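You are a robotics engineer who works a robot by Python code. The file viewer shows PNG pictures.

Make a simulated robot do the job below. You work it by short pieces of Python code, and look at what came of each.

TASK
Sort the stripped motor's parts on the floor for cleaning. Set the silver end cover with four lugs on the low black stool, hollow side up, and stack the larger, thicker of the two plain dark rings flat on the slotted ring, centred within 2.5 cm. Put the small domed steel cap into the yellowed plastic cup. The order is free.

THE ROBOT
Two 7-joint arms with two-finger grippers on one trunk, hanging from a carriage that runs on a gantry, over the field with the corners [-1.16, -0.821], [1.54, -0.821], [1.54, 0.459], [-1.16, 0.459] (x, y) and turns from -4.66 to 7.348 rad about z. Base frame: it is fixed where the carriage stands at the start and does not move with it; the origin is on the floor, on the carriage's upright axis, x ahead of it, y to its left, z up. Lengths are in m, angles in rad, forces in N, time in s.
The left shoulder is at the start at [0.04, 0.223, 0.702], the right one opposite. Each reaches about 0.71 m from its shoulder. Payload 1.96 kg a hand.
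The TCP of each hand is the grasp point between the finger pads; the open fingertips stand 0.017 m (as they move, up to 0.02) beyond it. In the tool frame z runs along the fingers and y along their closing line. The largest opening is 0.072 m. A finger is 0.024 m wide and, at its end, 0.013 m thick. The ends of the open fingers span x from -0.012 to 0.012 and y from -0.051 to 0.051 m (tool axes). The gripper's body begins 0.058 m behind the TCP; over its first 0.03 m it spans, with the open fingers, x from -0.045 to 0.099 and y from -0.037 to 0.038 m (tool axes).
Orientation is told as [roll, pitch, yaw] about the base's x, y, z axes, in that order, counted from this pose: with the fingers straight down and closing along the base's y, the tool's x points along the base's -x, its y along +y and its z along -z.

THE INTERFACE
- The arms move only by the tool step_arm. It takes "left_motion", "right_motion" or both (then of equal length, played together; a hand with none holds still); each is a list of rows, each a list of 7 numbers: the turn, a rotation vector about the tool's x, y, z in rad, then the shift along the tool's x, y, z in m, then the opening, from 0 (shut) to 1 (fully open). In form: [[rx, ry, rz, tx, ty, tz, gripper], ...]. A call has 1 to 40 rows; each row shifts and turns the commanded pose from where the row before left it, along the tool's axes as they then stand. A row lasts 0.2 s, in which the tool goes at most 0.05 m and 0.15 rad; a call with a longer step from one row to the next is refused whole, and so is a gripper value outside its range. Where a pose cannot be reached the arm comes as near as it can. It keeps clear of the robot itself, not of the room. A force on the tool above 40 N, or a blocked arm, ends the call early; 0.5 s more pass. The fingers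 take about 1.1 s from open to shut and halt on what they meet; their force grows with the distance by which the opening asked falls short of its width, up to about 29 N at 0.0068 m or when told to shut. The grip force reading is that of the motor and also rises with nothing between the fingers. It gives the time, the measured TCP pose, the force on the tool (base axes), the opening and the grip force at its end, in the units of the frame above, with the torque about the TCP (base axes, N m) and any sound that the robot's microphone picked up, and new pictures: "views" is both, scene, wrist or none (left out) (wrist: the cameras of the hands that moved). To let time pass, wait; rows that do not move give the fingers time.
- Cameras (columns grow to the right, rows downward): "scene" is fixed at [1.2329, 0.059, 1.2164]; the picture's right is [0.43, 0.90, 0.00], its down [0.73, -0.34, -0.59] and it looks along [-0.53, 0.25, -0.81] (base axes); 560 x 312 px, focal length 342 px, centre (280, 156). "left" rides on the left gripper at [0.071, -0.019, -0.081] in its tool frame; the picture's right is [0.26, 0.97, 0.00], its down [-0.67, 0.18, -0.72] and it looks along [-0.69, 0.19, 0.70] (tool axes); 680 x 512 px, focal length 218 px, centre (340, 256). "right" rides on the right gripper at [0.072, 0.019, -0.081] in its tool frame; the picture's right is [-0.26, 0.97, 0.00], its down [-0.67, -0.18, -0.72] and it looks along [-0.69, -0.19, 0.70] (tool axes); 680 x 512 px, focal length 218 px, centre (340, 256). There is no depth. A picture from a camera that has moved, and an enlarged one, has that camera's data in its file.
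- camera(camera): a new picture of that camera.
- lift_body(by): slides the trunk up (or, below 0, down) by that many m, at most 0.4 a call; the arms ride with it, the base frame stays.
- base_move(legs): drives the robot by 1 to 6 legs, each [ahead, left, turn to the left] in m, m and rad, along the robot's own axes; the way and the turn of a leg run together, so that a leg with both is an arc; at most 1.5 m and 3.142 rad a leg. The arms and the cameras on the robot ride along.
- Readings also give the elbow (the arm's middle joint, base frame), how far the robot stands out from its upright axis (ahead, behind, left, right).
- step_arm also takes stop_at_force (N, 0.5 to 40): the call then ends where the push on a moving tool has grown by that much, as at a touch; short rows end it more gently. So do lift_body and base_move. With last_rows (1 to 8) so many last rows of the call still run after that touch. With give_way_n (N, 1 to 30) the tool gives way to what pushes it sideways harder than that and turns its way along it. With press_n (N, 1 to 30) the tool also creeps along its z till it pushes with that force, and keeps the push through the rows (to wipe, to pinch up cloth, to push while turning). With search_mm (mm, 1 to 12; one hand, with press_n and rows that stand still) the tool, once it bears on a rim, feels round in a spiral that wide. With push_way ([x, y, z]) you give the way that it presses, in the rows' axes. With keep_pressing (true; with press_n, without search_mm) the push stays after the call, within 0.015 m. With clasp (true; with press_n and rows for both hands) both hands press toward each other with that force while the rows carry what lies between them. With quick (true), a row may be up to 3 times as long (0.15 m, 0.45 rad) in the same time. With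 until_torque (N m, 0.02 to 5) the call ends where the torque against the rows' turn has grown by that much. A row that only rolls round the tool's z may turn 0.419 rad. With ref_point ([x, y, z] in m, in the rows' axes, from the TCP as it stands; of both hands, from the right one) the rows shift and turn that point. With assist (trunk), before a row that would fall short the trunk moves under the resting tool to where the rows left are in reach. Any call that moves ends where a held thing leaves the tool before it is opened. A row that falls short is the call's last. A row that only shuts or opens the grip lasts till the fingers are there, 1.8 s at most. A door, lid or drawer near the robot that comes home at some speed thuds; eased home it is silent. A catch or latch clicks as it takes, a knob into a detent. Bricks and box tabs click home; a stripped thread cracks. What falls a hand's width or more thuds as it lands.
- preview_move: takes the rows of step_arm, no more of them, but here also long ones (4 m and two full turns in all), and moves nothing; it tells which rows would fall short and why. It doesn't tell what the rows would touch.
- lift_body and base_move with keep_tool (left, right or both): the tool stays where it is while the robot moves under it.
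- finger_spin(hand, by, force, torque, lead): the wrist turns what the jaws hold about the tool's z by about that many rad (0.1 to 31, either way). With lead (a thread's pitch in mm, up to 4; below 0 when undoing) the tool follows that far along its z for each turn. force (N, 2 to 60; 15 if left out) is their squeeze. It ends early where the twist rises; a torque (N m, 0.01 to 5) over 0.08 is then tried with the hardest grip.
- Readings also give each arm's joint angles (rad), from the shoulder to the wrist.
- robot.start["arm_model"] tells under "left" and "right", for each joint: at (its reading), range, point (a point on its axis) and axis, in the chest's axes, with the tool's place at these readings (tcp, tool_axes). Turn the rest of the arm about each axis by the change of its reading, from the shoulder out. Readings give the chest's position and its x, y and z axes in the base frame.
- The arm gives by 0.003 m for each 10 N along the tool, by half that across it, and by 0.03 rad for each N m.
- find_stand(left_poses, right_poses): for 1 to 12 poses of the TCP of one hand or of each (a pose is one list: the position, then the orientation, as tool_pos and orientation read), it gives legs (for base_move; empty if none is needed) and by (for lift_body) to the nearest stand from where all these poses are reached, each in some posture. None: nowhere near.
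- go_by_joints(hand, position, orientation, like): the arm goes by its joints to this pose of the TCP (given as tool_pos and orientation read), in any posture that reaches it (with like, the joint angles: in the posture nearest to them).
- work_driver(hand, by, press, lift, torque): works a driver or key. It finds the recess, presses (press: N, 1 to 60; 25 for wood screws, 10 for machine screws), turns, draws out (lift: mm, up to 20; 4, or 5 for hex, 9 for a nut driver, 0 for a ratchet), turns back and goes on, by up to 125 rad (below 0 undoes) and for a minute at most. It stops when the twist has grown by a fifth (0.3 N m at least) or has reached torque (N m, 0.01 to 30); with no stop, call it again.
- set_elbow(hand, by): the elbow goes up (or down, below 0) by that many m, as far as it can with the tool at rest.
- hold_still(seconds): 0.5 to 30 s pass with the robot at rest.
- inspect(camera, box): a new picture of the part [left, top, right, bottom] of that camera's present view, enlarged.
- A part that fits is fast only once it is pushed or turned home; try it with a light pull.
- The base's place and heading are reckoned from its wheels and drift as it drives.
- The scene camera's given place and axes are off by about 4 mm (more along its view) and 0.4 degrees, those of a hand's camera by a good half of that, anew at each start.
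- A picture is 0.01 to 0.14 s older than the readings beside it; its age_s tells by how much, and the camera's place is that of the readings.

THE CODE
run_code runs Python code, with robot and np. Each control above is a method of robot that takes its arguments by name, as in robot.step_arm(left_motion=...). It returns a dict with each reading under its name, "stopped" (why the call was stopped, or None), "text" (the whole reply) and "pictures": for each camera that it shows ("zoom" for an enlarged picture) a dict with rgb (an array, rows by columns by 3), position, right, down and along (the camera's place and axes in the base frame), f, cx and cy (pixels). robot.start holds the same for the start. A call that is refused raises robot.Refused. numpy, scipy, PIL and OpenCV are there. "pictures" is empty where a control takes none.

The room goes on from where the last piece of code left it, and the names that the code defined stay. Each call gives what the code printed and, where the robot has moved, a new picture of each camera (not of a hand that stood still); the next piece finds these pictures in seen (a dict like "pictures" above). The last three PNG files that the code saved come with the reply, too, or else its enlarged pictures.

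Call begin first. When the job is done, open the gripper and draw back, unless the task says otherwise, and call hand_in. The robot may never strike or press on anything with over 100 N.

Request:
begin()

```text
The code runs in /workdir/runs/start0.
t: 0.0
left_tool_pos: [0.3157, 0.3935, 0.4248]
left_orientation: [0.0, 0.0, 0.0]
left_contact_force: [-0.2, 0.1, -0.2]
left_torque: [-0.01, -0.01, -0.02]
left_finger_gap: 0.072
left_finger_force: 0.1
left_joint angles: [2.354, 0.398, -0.393, 1.972, -0.021, -0.307, -0.546]
left_elbow: [0.2234, 0.3333, 0.8505]
right_tool_pos: [0.3055, 0.0563, 0.4526]
right_orientation: [0.0, -0.001, 0.001]
right_contact_force: [1.1, 0.7, -0.2]
right_torque: [0.04, -0.01, -0.01]
right_finger_gap: 0.0719
right_finger_force: 0.1
right_joint angles: [1.993, -0.262, 1.08, 1.62, 0.949, -0.379, 0.328]
right_elbow: [0.2713, -0.131, 0.7938]
trunk travel left (down, up): [-0.025, 0.815]
robot x, y, heading: [-0.0008, -0.0005, -0.001]
stands out: [0.364, 0.094, 0.445, 0.285]
chest position: [-0.0007, 0.0001, 0.7017]
chest axes: [[1.0, 0.0, 0.0], [0.0, 1.0, 0.0], [0.0, 0.0, 1.0]]
at 0 s; pictures: scene, right, left
```

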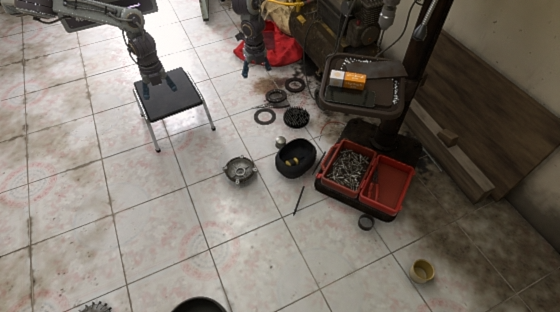

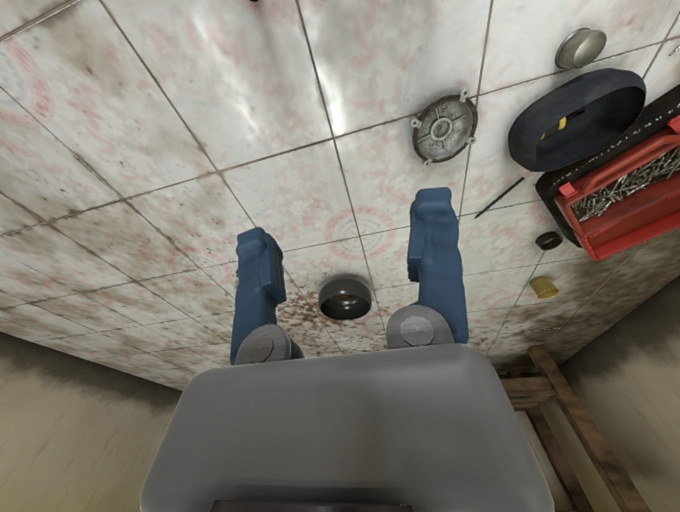

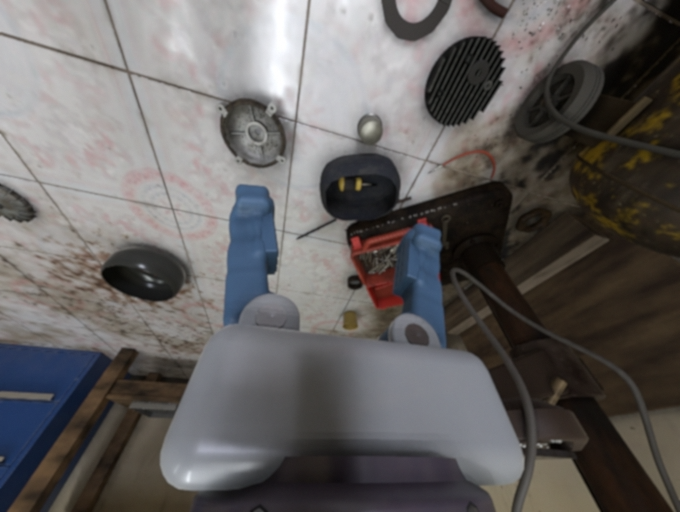

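```python
from PIL import Image
import json
print(robot.start.keys())
print(robot.start['arm_model'])
for k,v in robot.start['pictures'].items():
    print(k,{a:b for a,b in v.items() if a!='rgb'})
def save(p,name,scale=1):
    im=Image.fromarray(np.asarray(p['rgb']).astype(np.uint8))
    if scale!=1: im=im.resize((int(im.width*scale),int(im.height*scale)),Image.LANCZOS)
    im.save(name)
r=robot.inspect(camera='scene',box=[220,60,340,200]); z1=r['pictures']['zoom']; save(z1,'a.png')
print({a:b for a,b in z1.items() if a!='rgb'}, z1['rgb'].shape)
r=robot.inspect(camera='scene',box=[110,40,250,170]); z2=r['pictures']['zoom']; save(z2,'b.png')
r=robot.inspect(camera='scene',box=[0,0,560,312]); z3=r['pictures']['zoom']; save(z3,'c.png')
print({a:b for a,b in z3.items() if a!='rgb'}, z3['rgb'].shape)
```

```text
dict_keys(['stopped', 'text', 't', 'left_tool_pos', 'left_orientation', 'left_contact_force', 'left_torque', 'left_finger_gap', 'left_finger_force', 'left_joint angles', 'left_elbow', 'right_tool_pos', 'right_orientation', 'right_contact_force', 'right_torque', 'right_finger_gap', 'right_finger_force', 'right_joint angles', 'right_elbow', 'trunk travel left (down, up)', 'robot x, y, heading', 'stands out', 'chest position', 'chest axes', 'pictures', 'arm_model'])
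{'left': {'at': [2.3541, 0.39794, -0.39357, 1.97222, -0.02007, -0.307, -0.54576], 'range': [[-1.15192, 2.96706], [-0.40143, 2.56563], [-2.56563, 2.56563], [0.03491, 2.51327], [-1.46608, 1.46608], [-2.00713, 2.00713], [-3.00197, 3.00197]], 'point': [[0.04, 0.1579, 0.0], [0.04, 0.2227, 0.0], [0.0911, 0.253, 0.0509], [0.2254, 0.3335, 0.1485], [0.2986, 0.3827, -0.0376], [0.3165, 0.3936, -0.1037], [0.3165, 0.3936, -0.1587]], 'axis': [[0.0, -1.0, 0.0], [-0.7057, 0.0, 0.7086], [-0.6532, -0.3874, -0.6505], [-0.5241, 0.8514, 0.0192], [0.8148, 0.4948, 0.3022], [0.5191, -0.8547, -0.0001], [0.0001, 0.0, 1.0]], 'slides': [False, False, False, False, False, False, False], 'tcp': [0.3165, 0.3936, -0.2767], 'tool_axes': [[-1.0, 0.0, 0.0001], [0.0, 1.0, 0.0], [-0.0001, 0.0, -1.0]]}, 'right': {'at': [1.99317, -0.26215, 1.08088, 1.61967, 0.94894, -0.37839, 0.3283], 'range': [[-1.15192, 2.96706], [-0.40143, 2.56563], [-2.56563, 2.56563], [0.03491, 2.51327], [-1.46608, 1.46608], [-2.00713, 2.00713], [-3.00197, 3.00197]], 'point': [[0.04, -0.1579, 0.0], [0.04, -0.2227, 0.0], [0.1089, -0.2024, 0.031], [0.2691, -0.1315, 0.0887], [0.2816, 0.0479, -0.0116], [0.3059, 0.0562, -0.0761], [0.3059, 0.0562, -0.1311]], 'axis': [[0.0, -1.0, 0.0], [0.4099, 0.0, -0.9121], [0.8809, 0.2592, 0.3959], [-0.473, 0.4545, 0.7548], [-0.8791, -0.3005, -0.3699], [0.3232, -0.9463, 0.0007], [0.0007, -0.0005, -1.0]], 'slides': [False, False, False, False, False, False, False], 'tcp': [0.306, 0.0561, -0.2491], 'tool_axes': [[-1.0, -0.0008, -0.0007], [-0.0008, 1.0, -0.0005], [0.0007, -0.0005, -1.0]]}}
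scene {'position': array([1.2329, 0.059 , 1.2164]), 'right': array([0.4259, 0.9048, 0.    ]), 'down': array([ 0.7307, -0.3439, -0.5898]), 'along': array([-0.5336,  0.2512, -0.8076]), 'f': 341.7, 'cx': 280.0, 'cy': 156.0, 'age_s': 0.082}
right {'position': array([0.2353, 0.0758, 0.5341]), 'right': array([ 2.603e-01,  9.655e-01, -1.000e-04]), 'down': array([ 0.6737, -0.1815,  0.7163]), 'along': array([ 0.6916, -0.1866, -0.6978]), 'f': 218.0, 'cx': 340.0, 'cy': 256.0, 'age_s': 0.094}
left {'position': array([0.2449, 0.3733, 0.5057]), 'right': array([-2.618e-01,  9.652e-01, -6.000e-04]), 'down': array([0.6749, 0.1834, 0.7148]), 'along': array([ 0.69  ,  0.1867, -0.6994]), 'f': 218.0, 'cx': 340.0, 'cy': 256.0, 'age_s': 0.094}
{'position': array([1.2329, 0.059 , 1.2164]), 'right': array([0.4259, 0.9048, 0.    ]), 'down': array([ 0.7307, -0.3439, -0.5898]), 'along': array([-0.5336,  0.2512, -0.8076]), 'f': 761.5, 'cx': 280.0, 'cy': 213.9, 'age_s': 0.082} (312, 560, 3)
{'position': array([1.2329, 0.059 , 1.2164]), 'right': array([0.4259, 0.9048, 0.    ]), 'down': array([ 0.7307, -0.3439, -0.5898]), 'along': array([-0.5336,  0.2512, -0.8076]), 'f': 341.7, 'cx': 280.0, 'cy': 156.0, 'age_s': 0.082} (312, 560, 3)
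at 0 s; pictures: a.png, b.png, c.png
```

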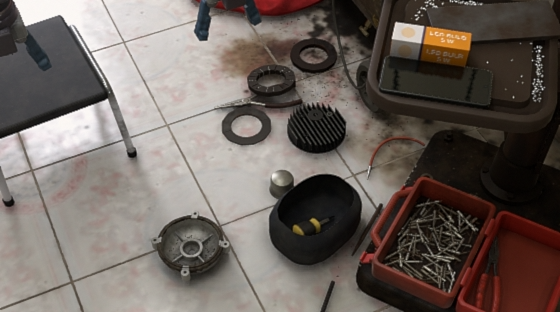

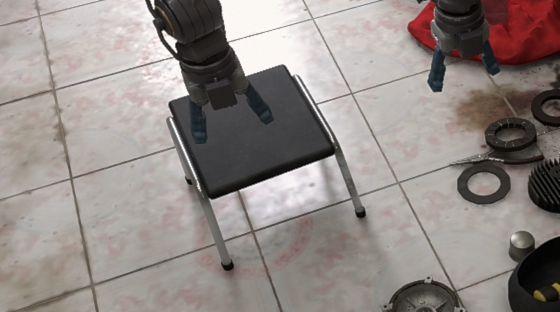

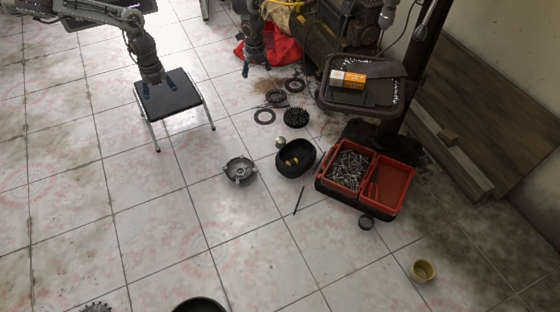

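```python
def ray(p,u,v):
    d=np.array(p['along'])+np.array(p['right'])*(u-p['cx'])/p['f']+np.array(p['down'])*(v-p['cy'])/p['f']
    return np.array(p['position']),d/np.linalg.norm(d)
def hit(p,u,v,z=0):
    o,d=ray(p,u,v); return o+d*(z-o[2])/d[2]
def proj(p,X):
    d=np.array(X)-np.array(p['position']); a=d@np.array(p['along'])
    return np.array([p['cx']+p['f']*(d@np.array(p['right']))/a,p['cy']+p['f']*(d@np.array(p['down']))/a])
def tri(*obs):
    A=np.zeros((3,3));b=np.zeros(3)
    for p,u,v in obs:
        o,d=ray(p,u,v);M=np.eye(3)-np.outer(d,d);A+=M;b+=M@o
    X=np.linalg.solve(A,b)
    return X,[np.round(proj(p,X)-[u,v],1) for p,u,v in obs]
np.set_printoptions(precision=4,suppress=True)
S=robot.start['pictures']['scene']
for n,(u,v) in dict(cover=(240,170),cap=(281,142),ring1=(265,117),slot=(276,96),ring2=(295,85),fin=(296,118),cup=(422,272),bowl=(296,159)).items():
    print(n,hit(S,u,v,0.01))
r=robot.inspect(camera='scene',box=[245,72,315,130]); z1=r['pictures']['zoom']; save(z1,'a.png',2)
r=robot.inspect(camera='scene',box=[215,130,305,190]); z2=r['pictures']['zoom']; save(z2,'b.png',2)
r=robot.inspect(camera='scene',box=[350,205,450,295]); z3=r['pictures']['zoom']; save(z3,'c.png',2)
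```

```text
cover [0.4301 0.2493 0.01  ]
cap [0.367  0.4716 0.01  ]
ring1 [0.1969 0.4676 0.01  ]
slot [0.0901 0.5748 0.01  ]
ring2 [0.0588 0.6972 0.01  ]
fin [0.2656 0.5985 0.01  ]
cup [1.103 0.67  0.01 ]
bowl [0.48   0.4903 0.01  ]
at 0 s; pictures: a.png, b.png, c.png
```

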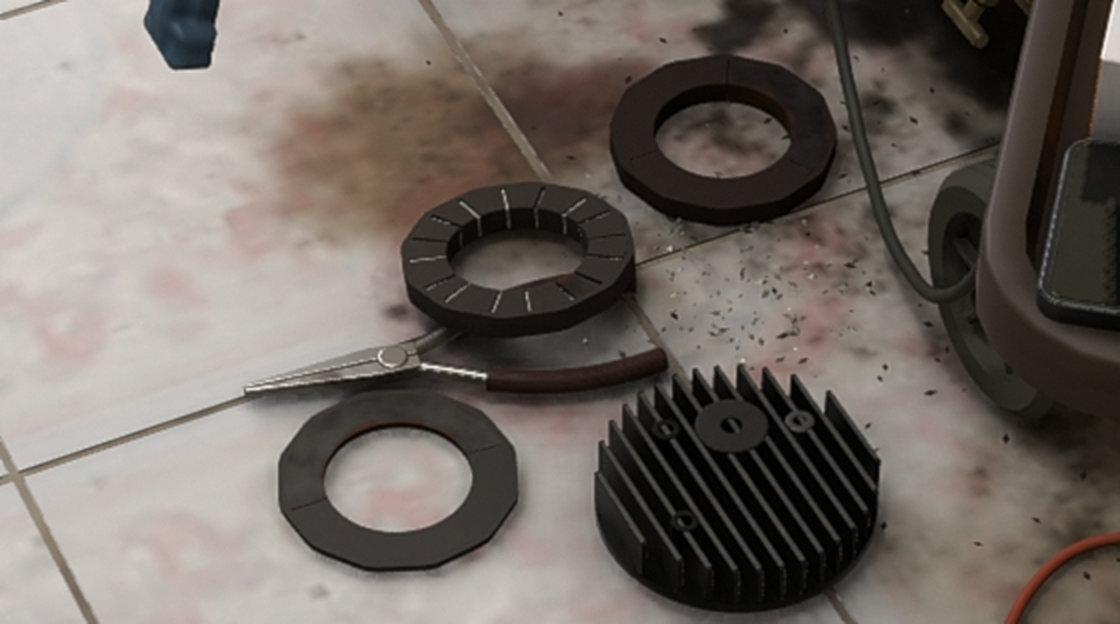

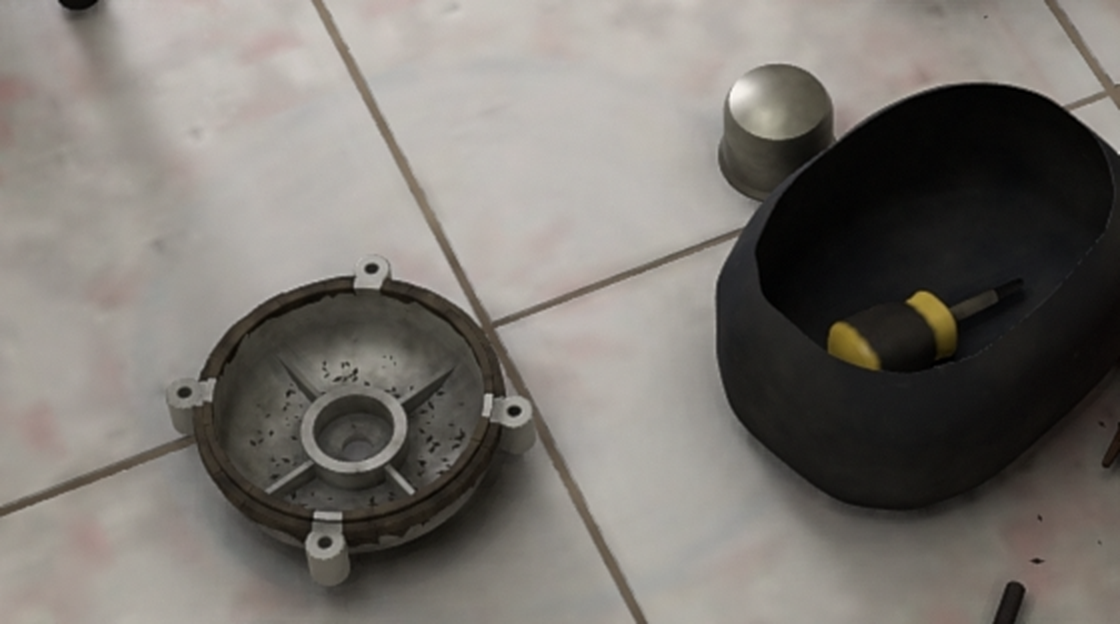

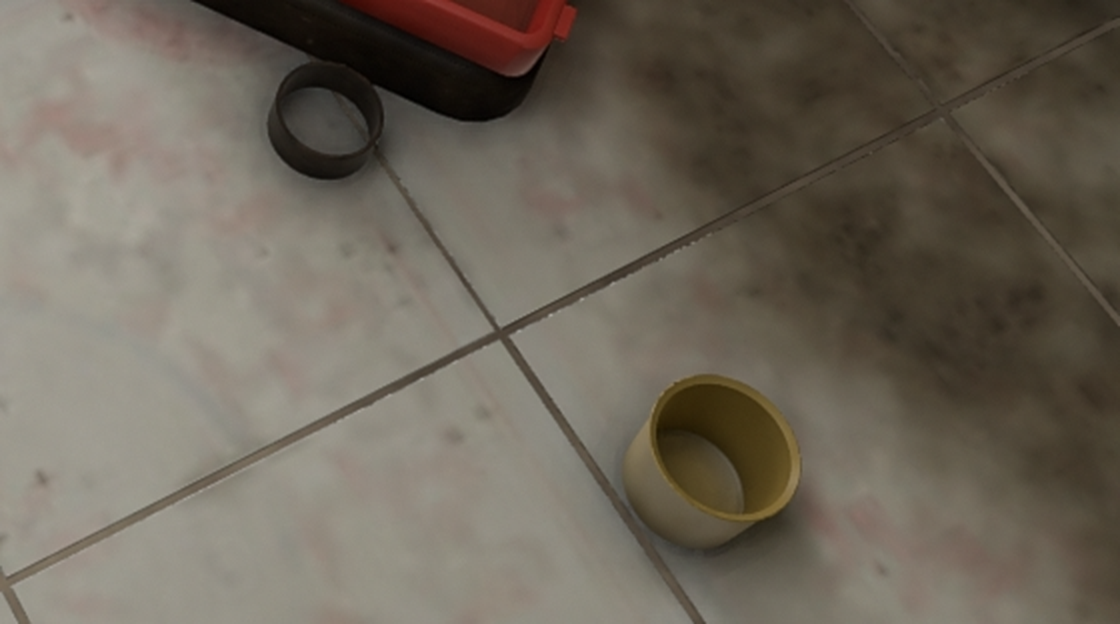

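```python
from scipy.spatial.transform import Rotation as Rot
R0=np.diag([-1.,1,-1])
def RofO(o): return Rot.from_euler('xyz',o).as_matrix()@R0
def OofR(R): return Rot.from_matrix(R@R0.T).as_euler('xyz')
last=dict(robot.start)
def upd(r):
    global last
    for k,v in r.items():
        if k not in('pictures',): last[k]=v
    return r
def pose(h): return np.array(last[h+'_tool_pos']),RofO(last[h+'_orientation'])
grip={'left':1.0,'right':1.0}
def rows_to(h,p1,R1=None,g=None,step=0.03,astep=0.12,frm=None):
    p0,Ra=frm if frm is not None else pose(h)
    if R1 is None: R1=Ra
    if g is None: g=grip[h]
    p1=np.array(p1,float)
    rv=Rot.from_matrix(Ra.T@R1).as_rotvec()
    n=int(max(1,np.ceil(np.linalg.norm(p1-p0)/step),np.ceil(np.linalg.norm(rv)/astep)))
    rows=[];Rc=Ra
    for i in range(n):
        rows.append([*(rv/n),*(Rc.T@(p1-p0)/n),g]); Rc=Rc@Rot.from_rotvec(rv/n).as_matrix()
    return [[float(x) for x in r] for r in rows]
def st(h,r=None):
    r=r or last
    print(h,'pos',np.array(last[h+'_tool_pos']),'ori',np.array(last[h+'_orientation']),'F',last[h+'_contact_force'],'T',last[h+'_torque'],'gap',last[h+'_finger_gap'],'gf',last[h+'_finger_force'],'elb',last[h+'_elbow'],'stop',r.get('stopped'))
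def move(h,p1,o=None,g=None,step=0.03,astep=0.12,quiet=False,**kw):
    R1=None if o is None else (RofO(o) if np.size(o)==3 else o)
    if g is not None: grip[h]=g
    rows=rows_to(h,p1,R1,g,step,astep)
    for i in range(0,len(rows),40):
        r=upd(robot.step_arm(**{h+'_motion':rows[i:i+40]},**kw))
        if r['stopped']: break
    if not quiet: st(h,r)
    return r
def prev(h,p1,o=None):
    R1=None if o is None else (RofO(o) if np.size(o)==3 else o)
    r=robot.preview_move(**{h+'_motion':rows_to(h,p1,R1,None,0.05,0.15)})
    print(r['text']); return r
def cam(c):
    return robot.camera(camera=c)['pictures'][c]
def zoom(c,box,name=None,scale=1):
    z=robot.inspect(camera=c,box=[int(b) for b in box])['pictures']['zoom']
    if name: save(z,name,scale)
    return z
L0=robot.start['pictures']['left'];Rr0=robot.start['pictures']['right']
za=zoom('left',[400,170,680,512],'a.png',1.5)
zb=zoom('scene',[290,0,470,140],'b.png',2)
zc=zoom('scene',[0,0,300,130],'c.png',2)
prev('left',[0.3157,0.3935,0.4248],[0,0,1.6])
```

```text
every row is in reach
at 0 s; pictures: scene, a.png, b.png, c.png
```

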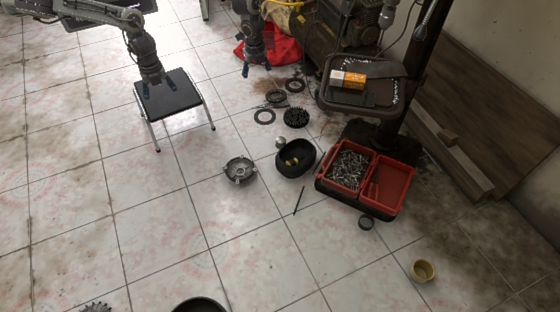

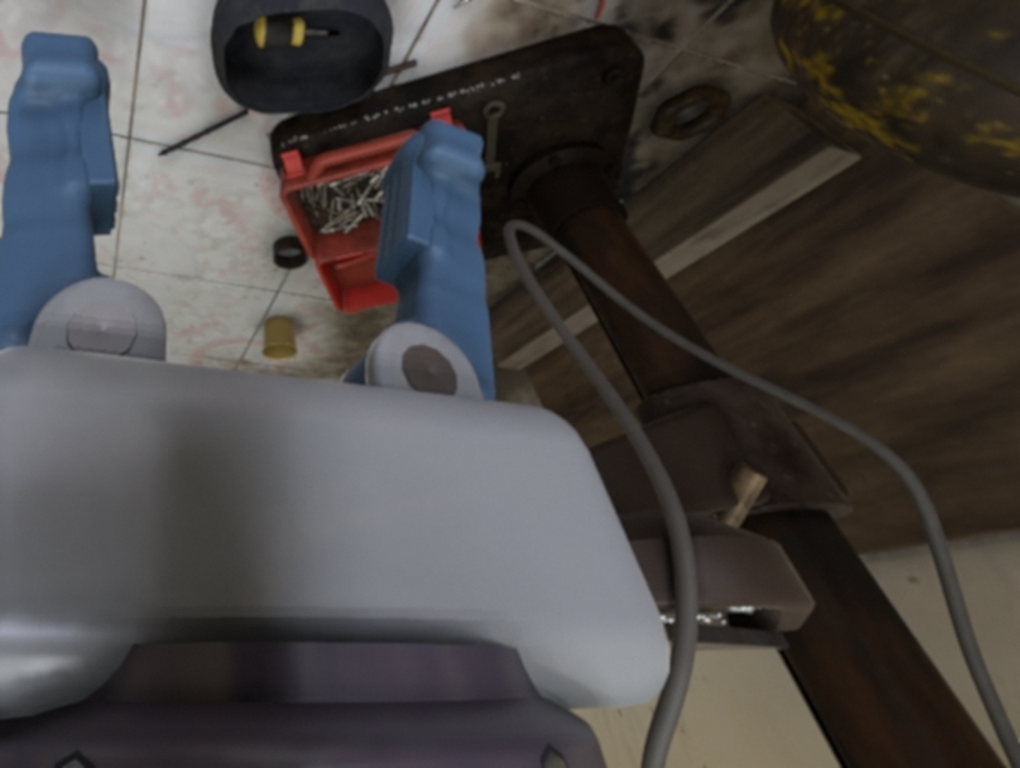

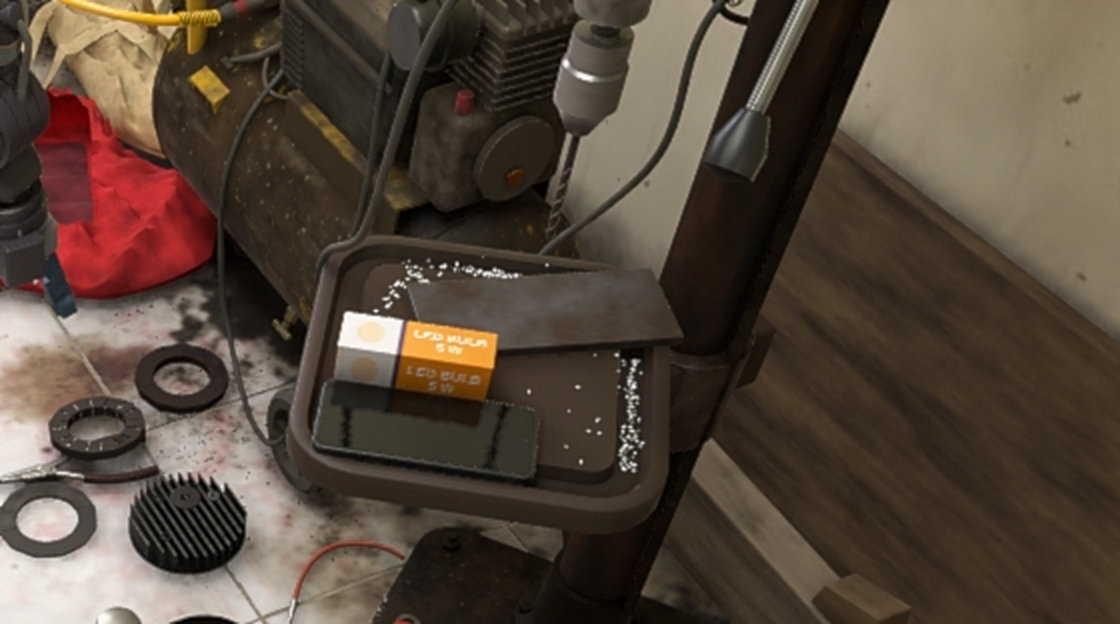

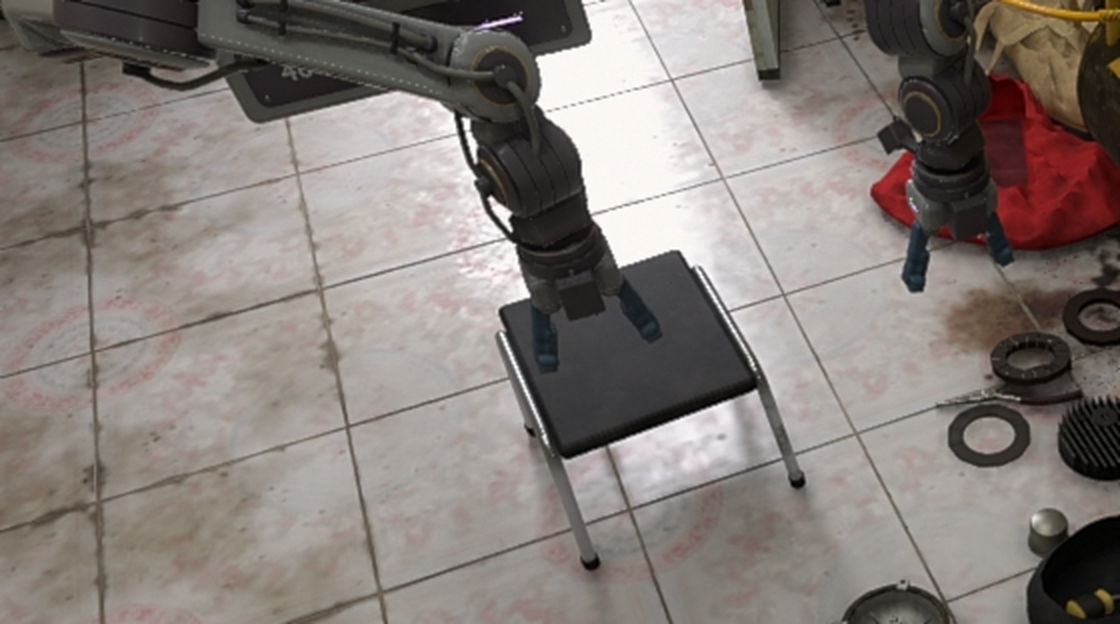

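```python
move('left',[0.29,0.38,0.425],[0,0,0.9]); L1=cam('left'); save(L1,'a.png',1.5)
move('left',[0.25,0.38,0.425],[0,0,1.7]); L2=cam('left'); save(L2,'b.png',1.5)
print(last['left_joint angles'])
```

```text
left pos [0.2903 0.3803 0.4255] ori [ 0.002 -0.004  0.898] F [0.3, 0.9, 0.5] T [0.02, 0.0, -0.03] gap 0.072 gf 0.1 elb [0.203, 0.3547, 0.8583] stop None
left pos [0.2502 0.3794 0.4249] ori [-0.002  0.001  1.7  ] F [-0.2, -0.7, 0.3] T [-0.03, -0.02, 0.01] gap 0.072 gf 0.0 elb [0.1731, 0.3806, 0.8615] stop None
[2.559, 0.614, -0.384, 2.239, 0.241, -0.105, 1.0]
at 4 s; pictures: scene, left, a.png, b.png
```

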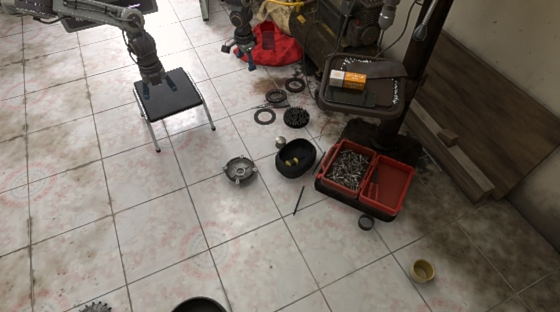

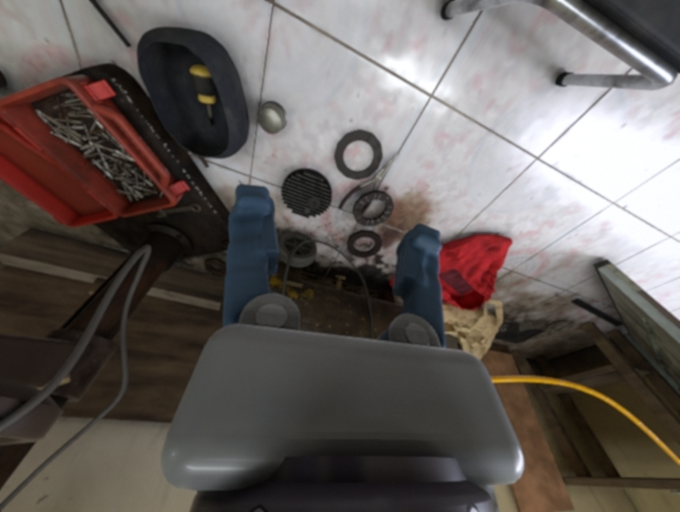

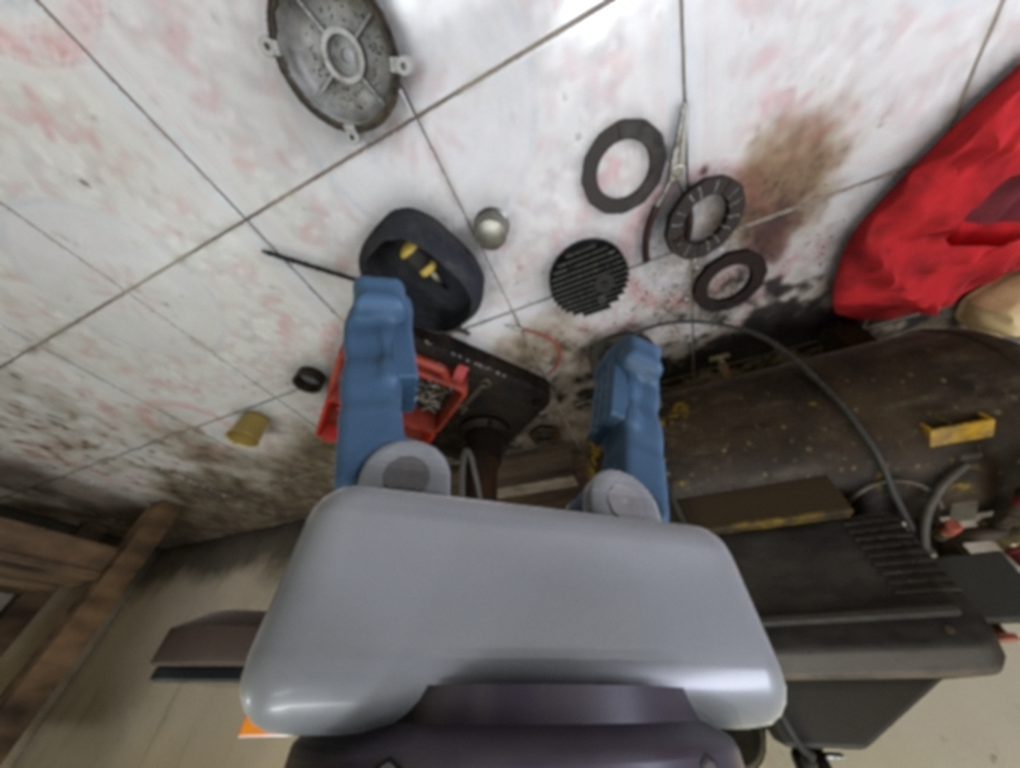

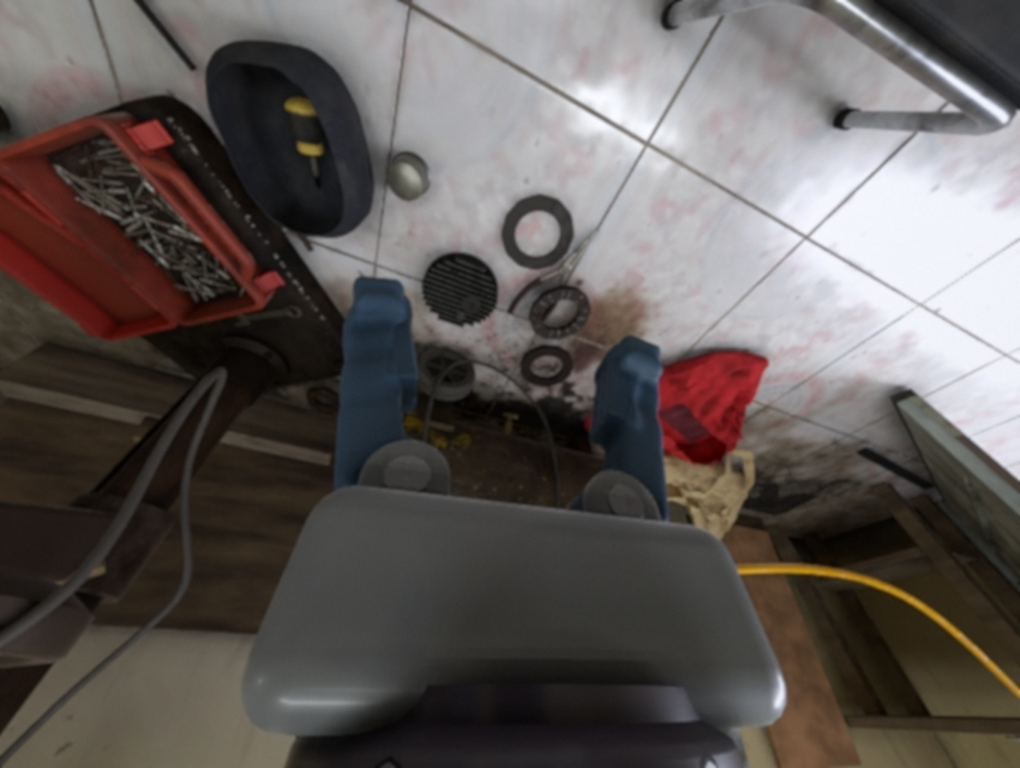

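```python
s=lambda u,v:(u/1.5,v/1.5)
print('legs',hit(zc,590/2,563/2),hit(zc,797/2,482/2),hit(zc,530/2,431/2),hit(L2,*s(672,17)),hit(L2,*s(842,118)))
for z in (0.2,0.23,0.26):
    print(z,[hit(zc,u/2,v/2,z) for u,v in [(499,308),(680,250),(757,375),(563,447)]], hit(L2,*s(1015,100),z))
print('ring1',tri((S,265,116.5),(L1,*s(623,166)),(L2,*s(538,231))))
print('slot',tri((S,276,95),(L1,*s(706,216)),(L2,*s(560,312))))
print('ring2',tri((S,295,84.5),(L1,*s(730,281)),(L2,*s(547,366))))
print('cap',tri((S,280.5,140),(L1,*s(490,229)),(L2,*s(406,176))))
print('cover',tri((S,240,171),(L1,*s(343,55)),(L0,257,131),(Rr0,441,127)))
print('cup',tri((S,422,271),(L1,*s(249,428)),(L0,350,320),(Rr0,544,287)))
print('valve',tri((zb,284/2,324/2),(L1,*s(720,360)),(L2,*s(510,417))))
print('yellow tag',tri((zb,208/2,88/2),(L1,*s(958,430))))
print('cord low',tri((zb,268/2,440/2),(L1,*s(650,325)),(L2,*s(462,362))))
print('cord top',tri((zb,283/2,78/2),(L1,*s(912,527))))
print('table', hit(zb,290/2,470/2,0.5),hit(zb,340/2,240/2,0.5),hit(zb,650/2,520/2,0.5))
print('table corner',tri((zb,292/2,455/2),(L1,*s(152,667))))
print('column base',hit(S,383,145,0.05))
```

```text
legs [ 0.1717 -0.0424  0.    ] [0.1557 0.2221 0.    ] [-0.0739 -0.0623  0.    ] [0.1343 0.2233 0.    ] [-0.112   0.2081  0.    ]
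0.2 [array([-0.0709, -0.0342,  0.2   ]), array([-0.0821,  0.1859,  0.2   ]), array([0.1637, 0.2055, 0.2   ]), array([ 0.1793, -0.0153,  0.2   ])] [-0.0597  0.1952  0.2   ]
0.23 [array([-0.0324, -0.0314,  0.23  ]), array([-0.0433,  0.1821,  0.23  ]), array([0.1952, 0.2011, 0.23  ]), array([ 0.2104, -0.0131,  0.23  ])] [-0.0266  0.2065  0.23  ]
0.26 [array([ 0.0061, -0.0287,  0.26  ]), array([-0.0045,  0.1784,  0.26  ]), array([0.2268, 0.1968, 0.26  ]), array([ 0.2415, -0.0109,  0.26  ])] [0.0066 0.2179 0.26  ]
ring1 (array([ 0.1614,  0.4799, -0.0283]), [array([-0.3,  0.2]), array([-0. , -0.8]), array([-0.7,  1.3])])
slot (array([ 0.0627,  0.5874, -0.012 ]), [array([ 0., -0.]), array([-0.5, -0.8]), array([-0. ,  0.7])])
ring2 (array([ 0.0226,  0.7191, -0.0182]), [array([ 0.5, -0.9]), array([-0.7, -1.8]), array([-0.4, -0.2])])
cap (array([0.3596, 0.4702, 0.0148]), [array([-0.5,  0.3]), array([-0. , -0.2]), array([-0.4,  1.5])])
cover (array([0.4291, 0.2473, 0.0046]), [array([-0.4, -0.3]), array([-0.2,  0.1]), array([1.6, 1.6]), array([-1.1, -0.4])])
cup (array([1.1025, 0.6568, 0.0294]), [array([-1.3,  0.8]), array([-0.3,  0.7]), array([1. , 0.7]), array([-0.7, -0.7])])
valve (array([0.066 , 0.8257, 0.057 ]), [array([ 0.6, -2.4]), array([-0.5, -1.8]), array([-0.9, -0.1])])
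yellow tag (array([-0.0775,  0.785 ,  0.2848]), [array([-0.9, -2.8]), array([-5.7, -1.6])])
cord low (array([0.1827, 0.7459, 0.009 ]), [array([ 0.8, -2.2]), array([-6.7,  2.9]), array([ 5.7, -0.6])])
cord top (array([0.0215, 0.8091, 0.3598]), [array([-3.2, -9.5]), array([-17.3,  -7.4])])
table [0.6435 0.4633 0.5   ] [0.451 0.613 0.5  ] [0.7797 0.649  0.5   ]
table corner (array([0.6135, 0.4871, 0.4846]), [array([ 2.5, -4.3]), array([-2.8, -5.6])])
column base [0.5988 0.8503 0.05  ]
at 4 s; pictures: none, as the robot has not moved
```

```python
move('right',[0.25,-0.2,0.47],[0,0,0])
move('left',[0.22,0.22,0.40],[0,0,0])
print(last['left_joint angles'],last['right_joint angles'],last['stands out'])
print(robot.find_stand(left_poses=[[0.43,0.25,0.03,0,0,0]])['text'])
```

```text
right pos [ 0.2508 -0.1995  0.4704] ori [ 0.002 -0.003  0.003] F [0.0, 0.9, -0.9] T [0.01, 0.02, 0.01] gap 0.0719 gf 0.1 elb [0.2148, -0.3701, 0.8279] stop None
left pos [0.2193 0.2194 0.4003] ori [0.001 0.003 0.005] F [0.0, 0.4, -0.6] T [-0.04, -0.02, -0.02] gap 0.072 gf 0.0 elb [0.2576, 0.2658, 0.8378] stop None
[2.239, 0.18, 0.147, 2.501, 0.236, 0.243, 0.014] [2.271, 0.679, 0.775, 2.501, 0.974, -0.087, 0.061] [0.318, 0.094, 0.32, 0.443]
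legs: [[0.375, 0.0, 0.0]]
by: 0.0
at 10 s; pictures: scene, right, left
```

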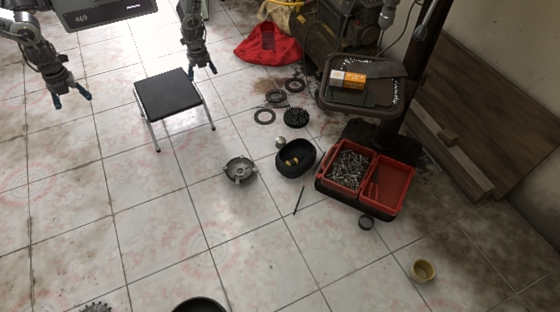

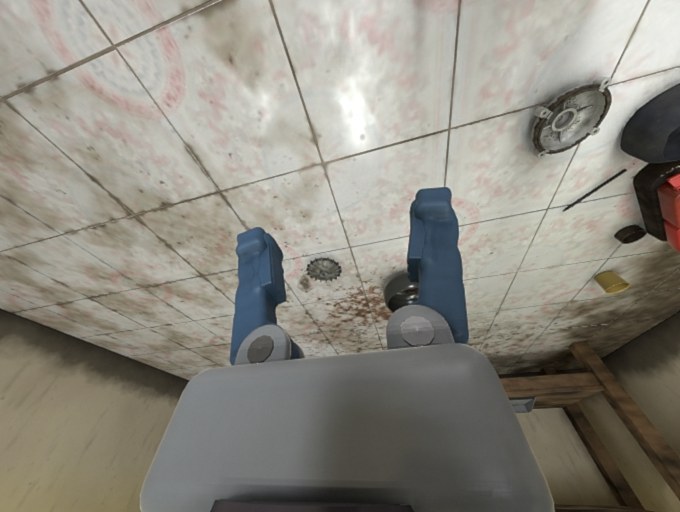

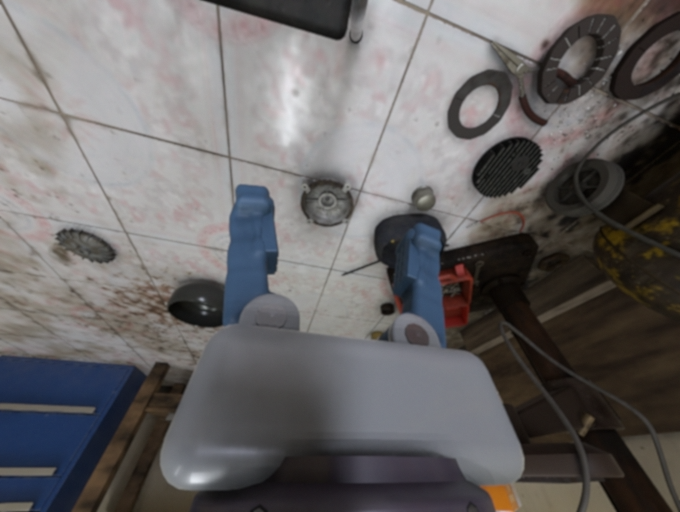

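```python
L3=cam('left')
move('left',[0.20,0.27,0.38],[0,0,-2.2]); L4=cam('left'); save(L4,'a.png',1.5)
move('left',[0.22,0.12,0.36],[0,0,-2.6]); L5=cam('left'); save(L5,'b.png',1.5)
zs=zoom('scene',[120,55,230,160],'c.png',2)
print(last['left_joint angles'])
```

```text
left pos [0.2013 0.2687 0.3787] ori [ 0.001 -0.006 -2.202] F [0.3, 0.1, 0.0] T [0.02, 0.06, -0.03] gap 0.072 gf 0.0 elb [0.2585, 0.3044, 0.8187] stop None
left pos [0.2201 0.1209 0.3605] ori [-0.003  0.004 -2.596] F [0.2, 0.4, 0.2] T [0.04, 0.0, -0.01] gap 0.072 gf 0.0 elb [0.2762, 0.1619, 0.7936] stop None
[2.051, -0.192, 0.438, 2.307, 0.314, 0.23, -2.149]
at 16 s; pictures: scene, left, a.png, b.png, c.png
```

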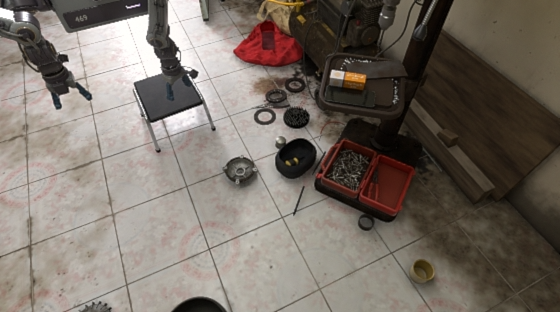

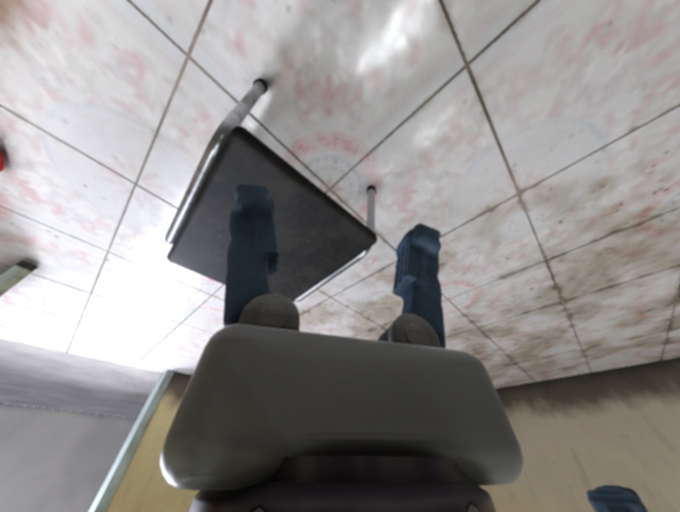

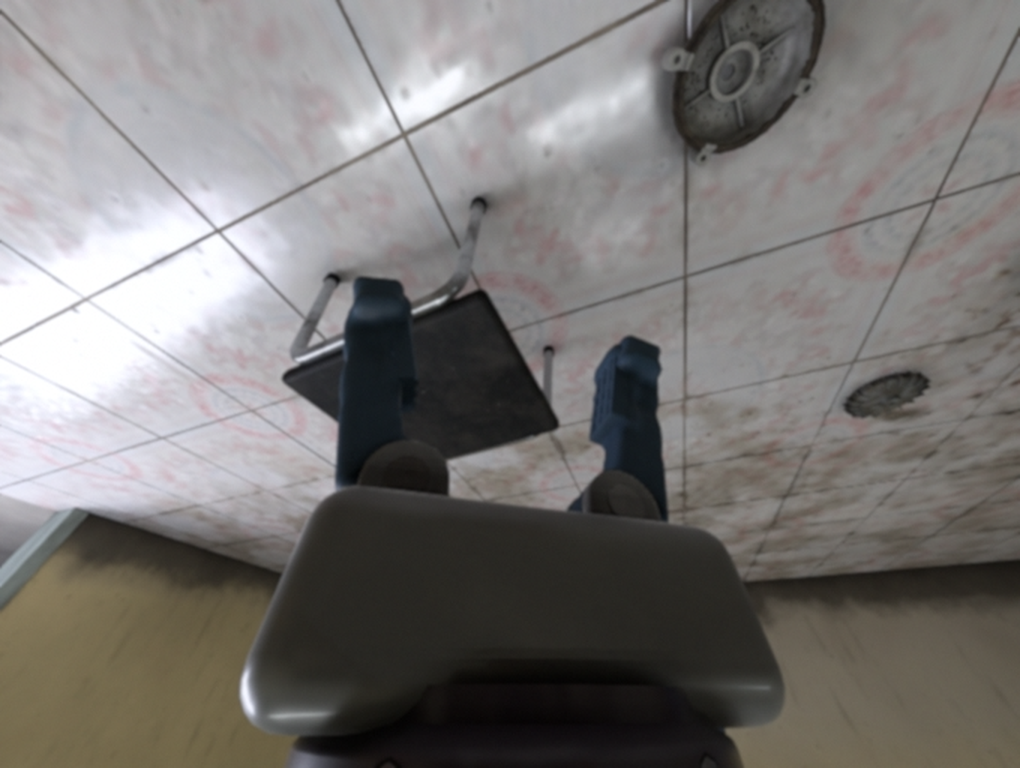

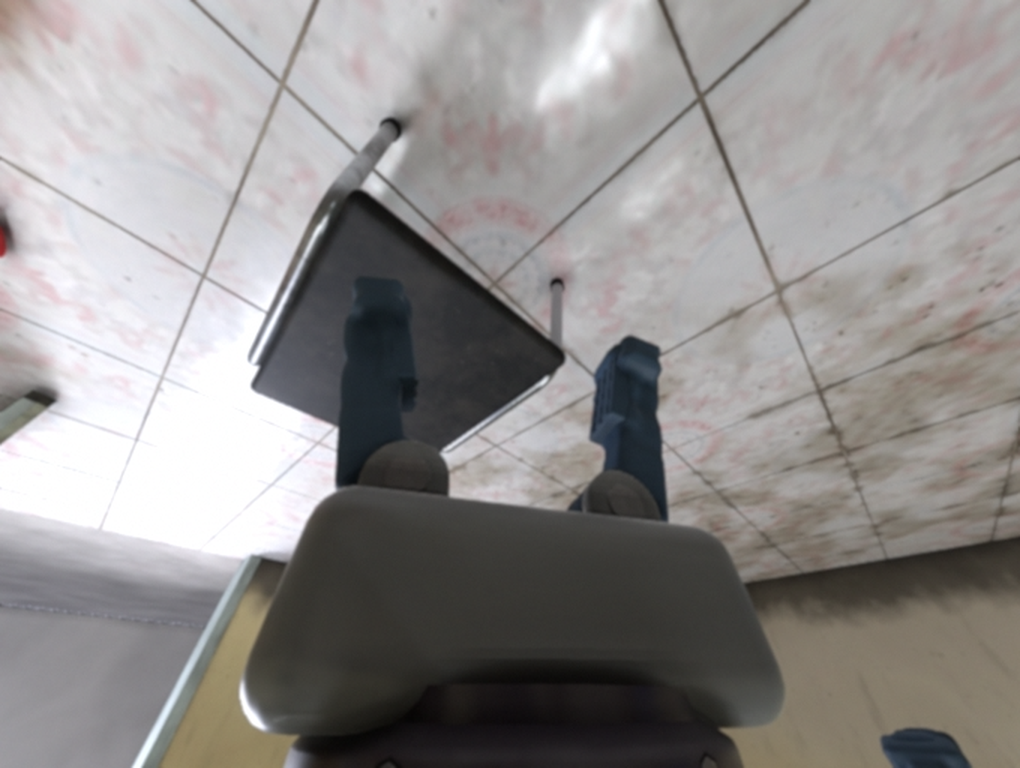

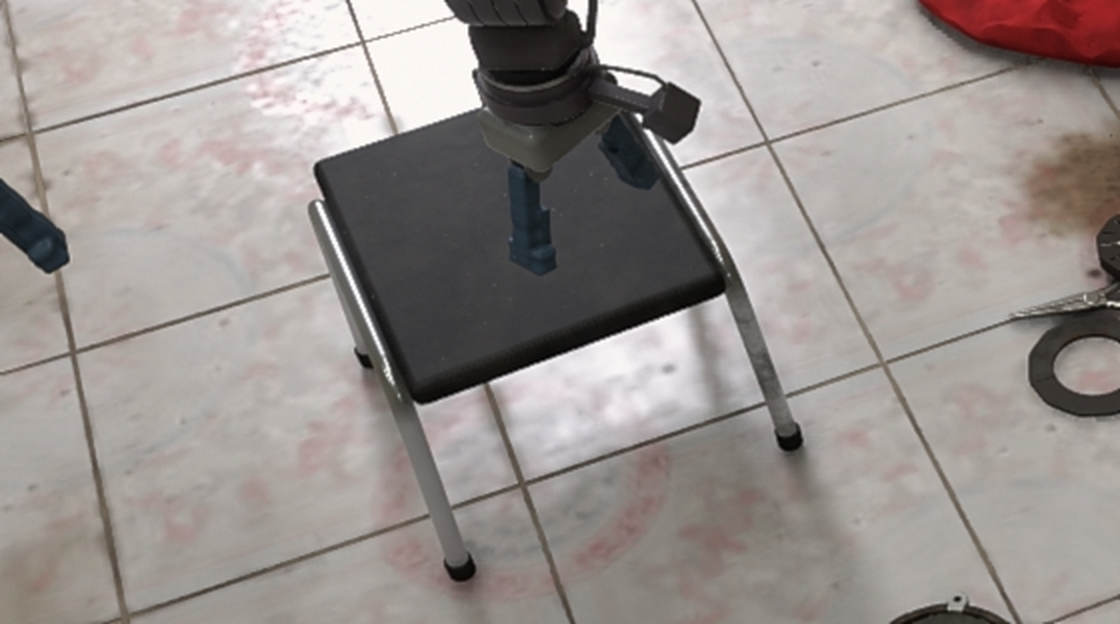

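```python
print(tri((L4,*s(483,291)),(L5,*s(357,191)),(zc,757/2,376/2)))
print(tri((L4,*s(557,427)),(L5,*s(565,358)),(zs,418/2,392/2)))
print(tri((L4,*s(284,378)),(L5,*s(252,387)),(zc,680/2,251/2)))
print(tri((L4,*s(483,291)),(L5,*s(357,191))),tri((L4,*s(557,427)),(L5,*s(565,358))),tri((L4,*s(284,378)),(L5,*s(252,387))))
print('feet',hit(L4,*s(479,204),0.005),hit(L5,*s(391,127),0.005),hit(L4,*s(549,350),.005),hit(L5,*s(557,285),.005),hit(L4,*s(333,278),.005))
move('left',[0.2,0.22,0.36],[0,0,0])
r=upd(robot.base_move(legs=[[0.2,0,0]])); print(r['text'])
```

```text
(array([0.1475, 0.202 , 0.1867]), [array([-0.1, -1.7]), array([-2.2, -3.9]), array([-2.6, -0.4])])
(array([ 0.161 , -0.0209,  0.1871]), [array([ 1.4, -2.8]), array([ 0.2, -1.9]), array([-5.2, -5. ])])
(array([-0.1022,  0.1854,  0.195 ]), [array([ 3.1, -1.7]), array([-0. , -3.1]), array([-1.9, -3.7])])
(array([0.1458, 0.1989, 0.1857]), [array([-0.2,  0.2]), array([ 0.1, -0.5])]) (array([ 0.1586, -0.0215,  0.1916]), [array([ 0.6, -0.6]), array([-0.5,  1.1])]) (array([-0.1132,  0.1831,  0.1931]), [array([-0., -0.]), array([-0., -0.])])
feet [0.1393 0.222  0.005 ] [0.1394 0.2214 0.005 ] [ 0.1554 -0.0436  0.005 ] [ 0.1544 -0.0444  0.005 ] [-0.1087  0.2079  0.005 ]
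left pos [0.1995 0.2206 0.3597] ori [-0.003 -0.002 -0.006] F [0.1, 0.0, -0.4] T [0.02, 0.01, 0.01] gap 0.072 gf 0.1 elb [0.2803, 0.2996, 0.7795] stop None
t: 23.2
left_tool_pos: [0.4037, 0.22, 0.3602]
left_orientation: [-0.003, -0.004, -0.004]
left_contact_force: [-0.2, -0.1, -0.1]
left_torque: [0.01, -0.03, -0.02]
left_finger_gap: 0.072
left_finger_force: 0.2
left_joint angles: [1.988, 0.316, 0.23, 2.445, 0.37, 0.429, -0.042]
left_elbow: [0.4756, 0.296, 0.7815]
right_tool_pos: [0.4537, -0.2006, 0.4705]
right_orientation: [-0.001, -0.001, 0.003]
right_contact_force: [-0.2, 0.9, 0.4]
right_torque: [-0.02, -0.03, 0.02]
right_finger_gap: 0.0719
right_finger_force: 0.0
right_joint angles: [2.258, 0.677, 0.77, 2.498, 0.972, -0.075, 0.058]
right_elbow: [0.4194, -0.372, 0.8262]
trunk travel left (down, up): [-0.027, 0.813]
robot x, y, heading: [0.2002, 0.0007, 0.004]
stands out: [0.345, 0.094, 0.358, 0.443]
chest position: [0.2024, 0.0004, 0.7041]
chest axes: [[1.0, 0.0019, 0.0008], [-0.0019, 1.0, 0.0], [-0.0008, 0.0, 1.0]]
at 23 s; pictures: scene, right, left
```

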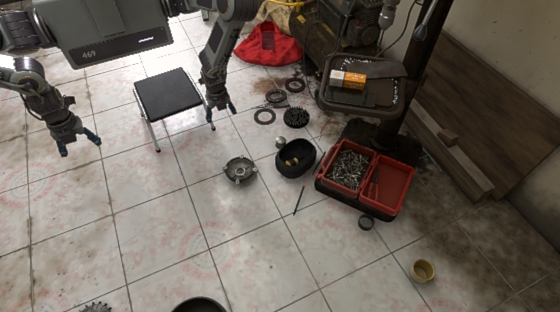

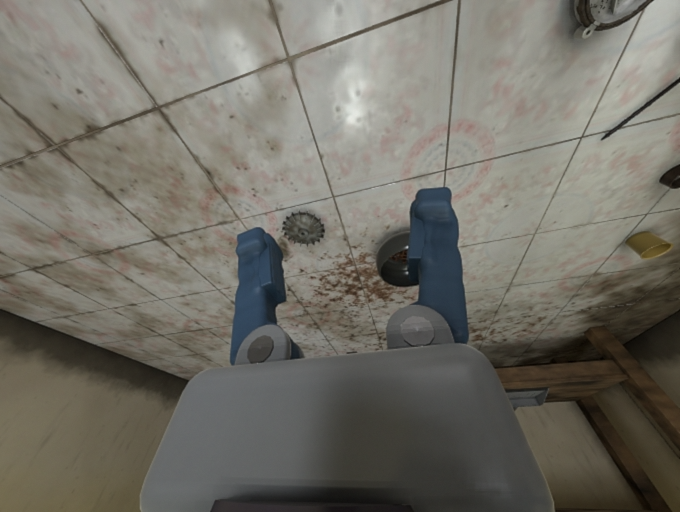

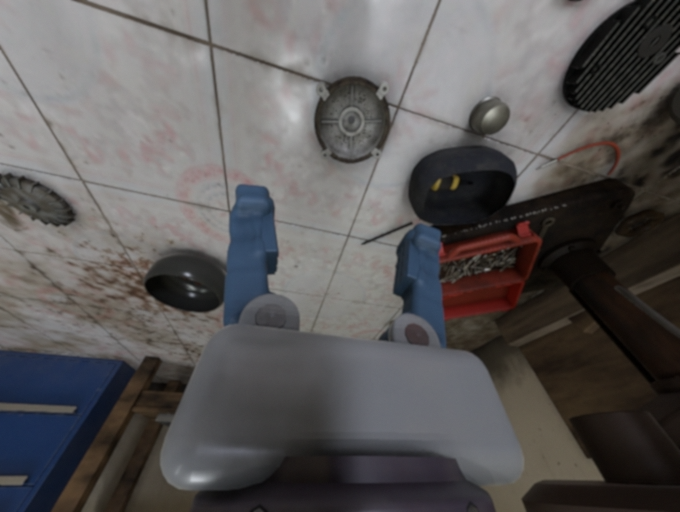

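```python
move('left',[0.33,0.24,0.2],[0,0,0])
r=upd(robot.base_move(legs=[[0.1,0.01,0]])); st('left',r)
r=upd(robot.lift_body(by=-0.025)); st('left',r); print(r['trunk travel left (down, up)'])
move('left',[0.43,0.245,0.13],[0,0,0]); C1=cam('left'); 
c=proj(C1,[0.43,0.247,0.03]); print(c)
C1z=zoom('left',[c[0]-130,c[1]-100,c[0]+130,c[1]+100],'a.png',1.5)
move('left',[0.47,0.245,0.13],[0,0,-0.8]); C2=cam('left'); 
c=proj(C2,[0.43,0.247,0.03]); print(c)
C2z=zoom('left',[c[0]-130,max(0,c[1]-100),c[0]+130,c[1]+100],'b.png',1.5)
```

```text
left pos [0.3264 0.2404 0.1999] ori [-0.003 -0.004 -0.004] F [-0.1, -0.1, 0.5] T [0.0, -0.04, -0.01] gap 0.072 gf 0.0 elb [0.466, 0.3023, 0.5995] stop None
left pos [0.4263 0.2494 0.1998] ori [ 0.002  0.003 -0.003] F [0.4, -0.1, 0.8] T [-0.03, 0.03, 0.0] gap 0.072 gf 0.1 elb [0.5649, 0.3119, 0.6002] stop None
left pos [0.4279 0.2505 0.175 ] ori [ 0.002  0.003 -0.003] F [-0.5, 0.1, 0.4] T [0.01, 0.04, 0.02] gap 0.072 gf 0.1 elb [0.5694, 0.3111, 0.5746] stop None
[-0.002, 0.838]
left pos [0.4272 0.2457 0.1305] ori [ 0.002  0.003 -0.003] F [-0.4, -0.1, 0.4] T [0.03, -0.01, 0.03] gap 0.072 gf 0.1 elb [0.5547, 0.2983, 0.543] stop None
[341.5452 165.2446]
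left pos [0.4717 0.2425 0.129 ] ori [-0.002  0.    -0.792] F [0.6, 1.1, 0.2] T [0.01, -0.03, -0.01] gap 0.072 gf 0.0 elb [0.5732, 0.236, 0.5576] stop None
[314.7418 106.6869]
at 31 s; pictures: scene, right, left, a.png, b.png
```

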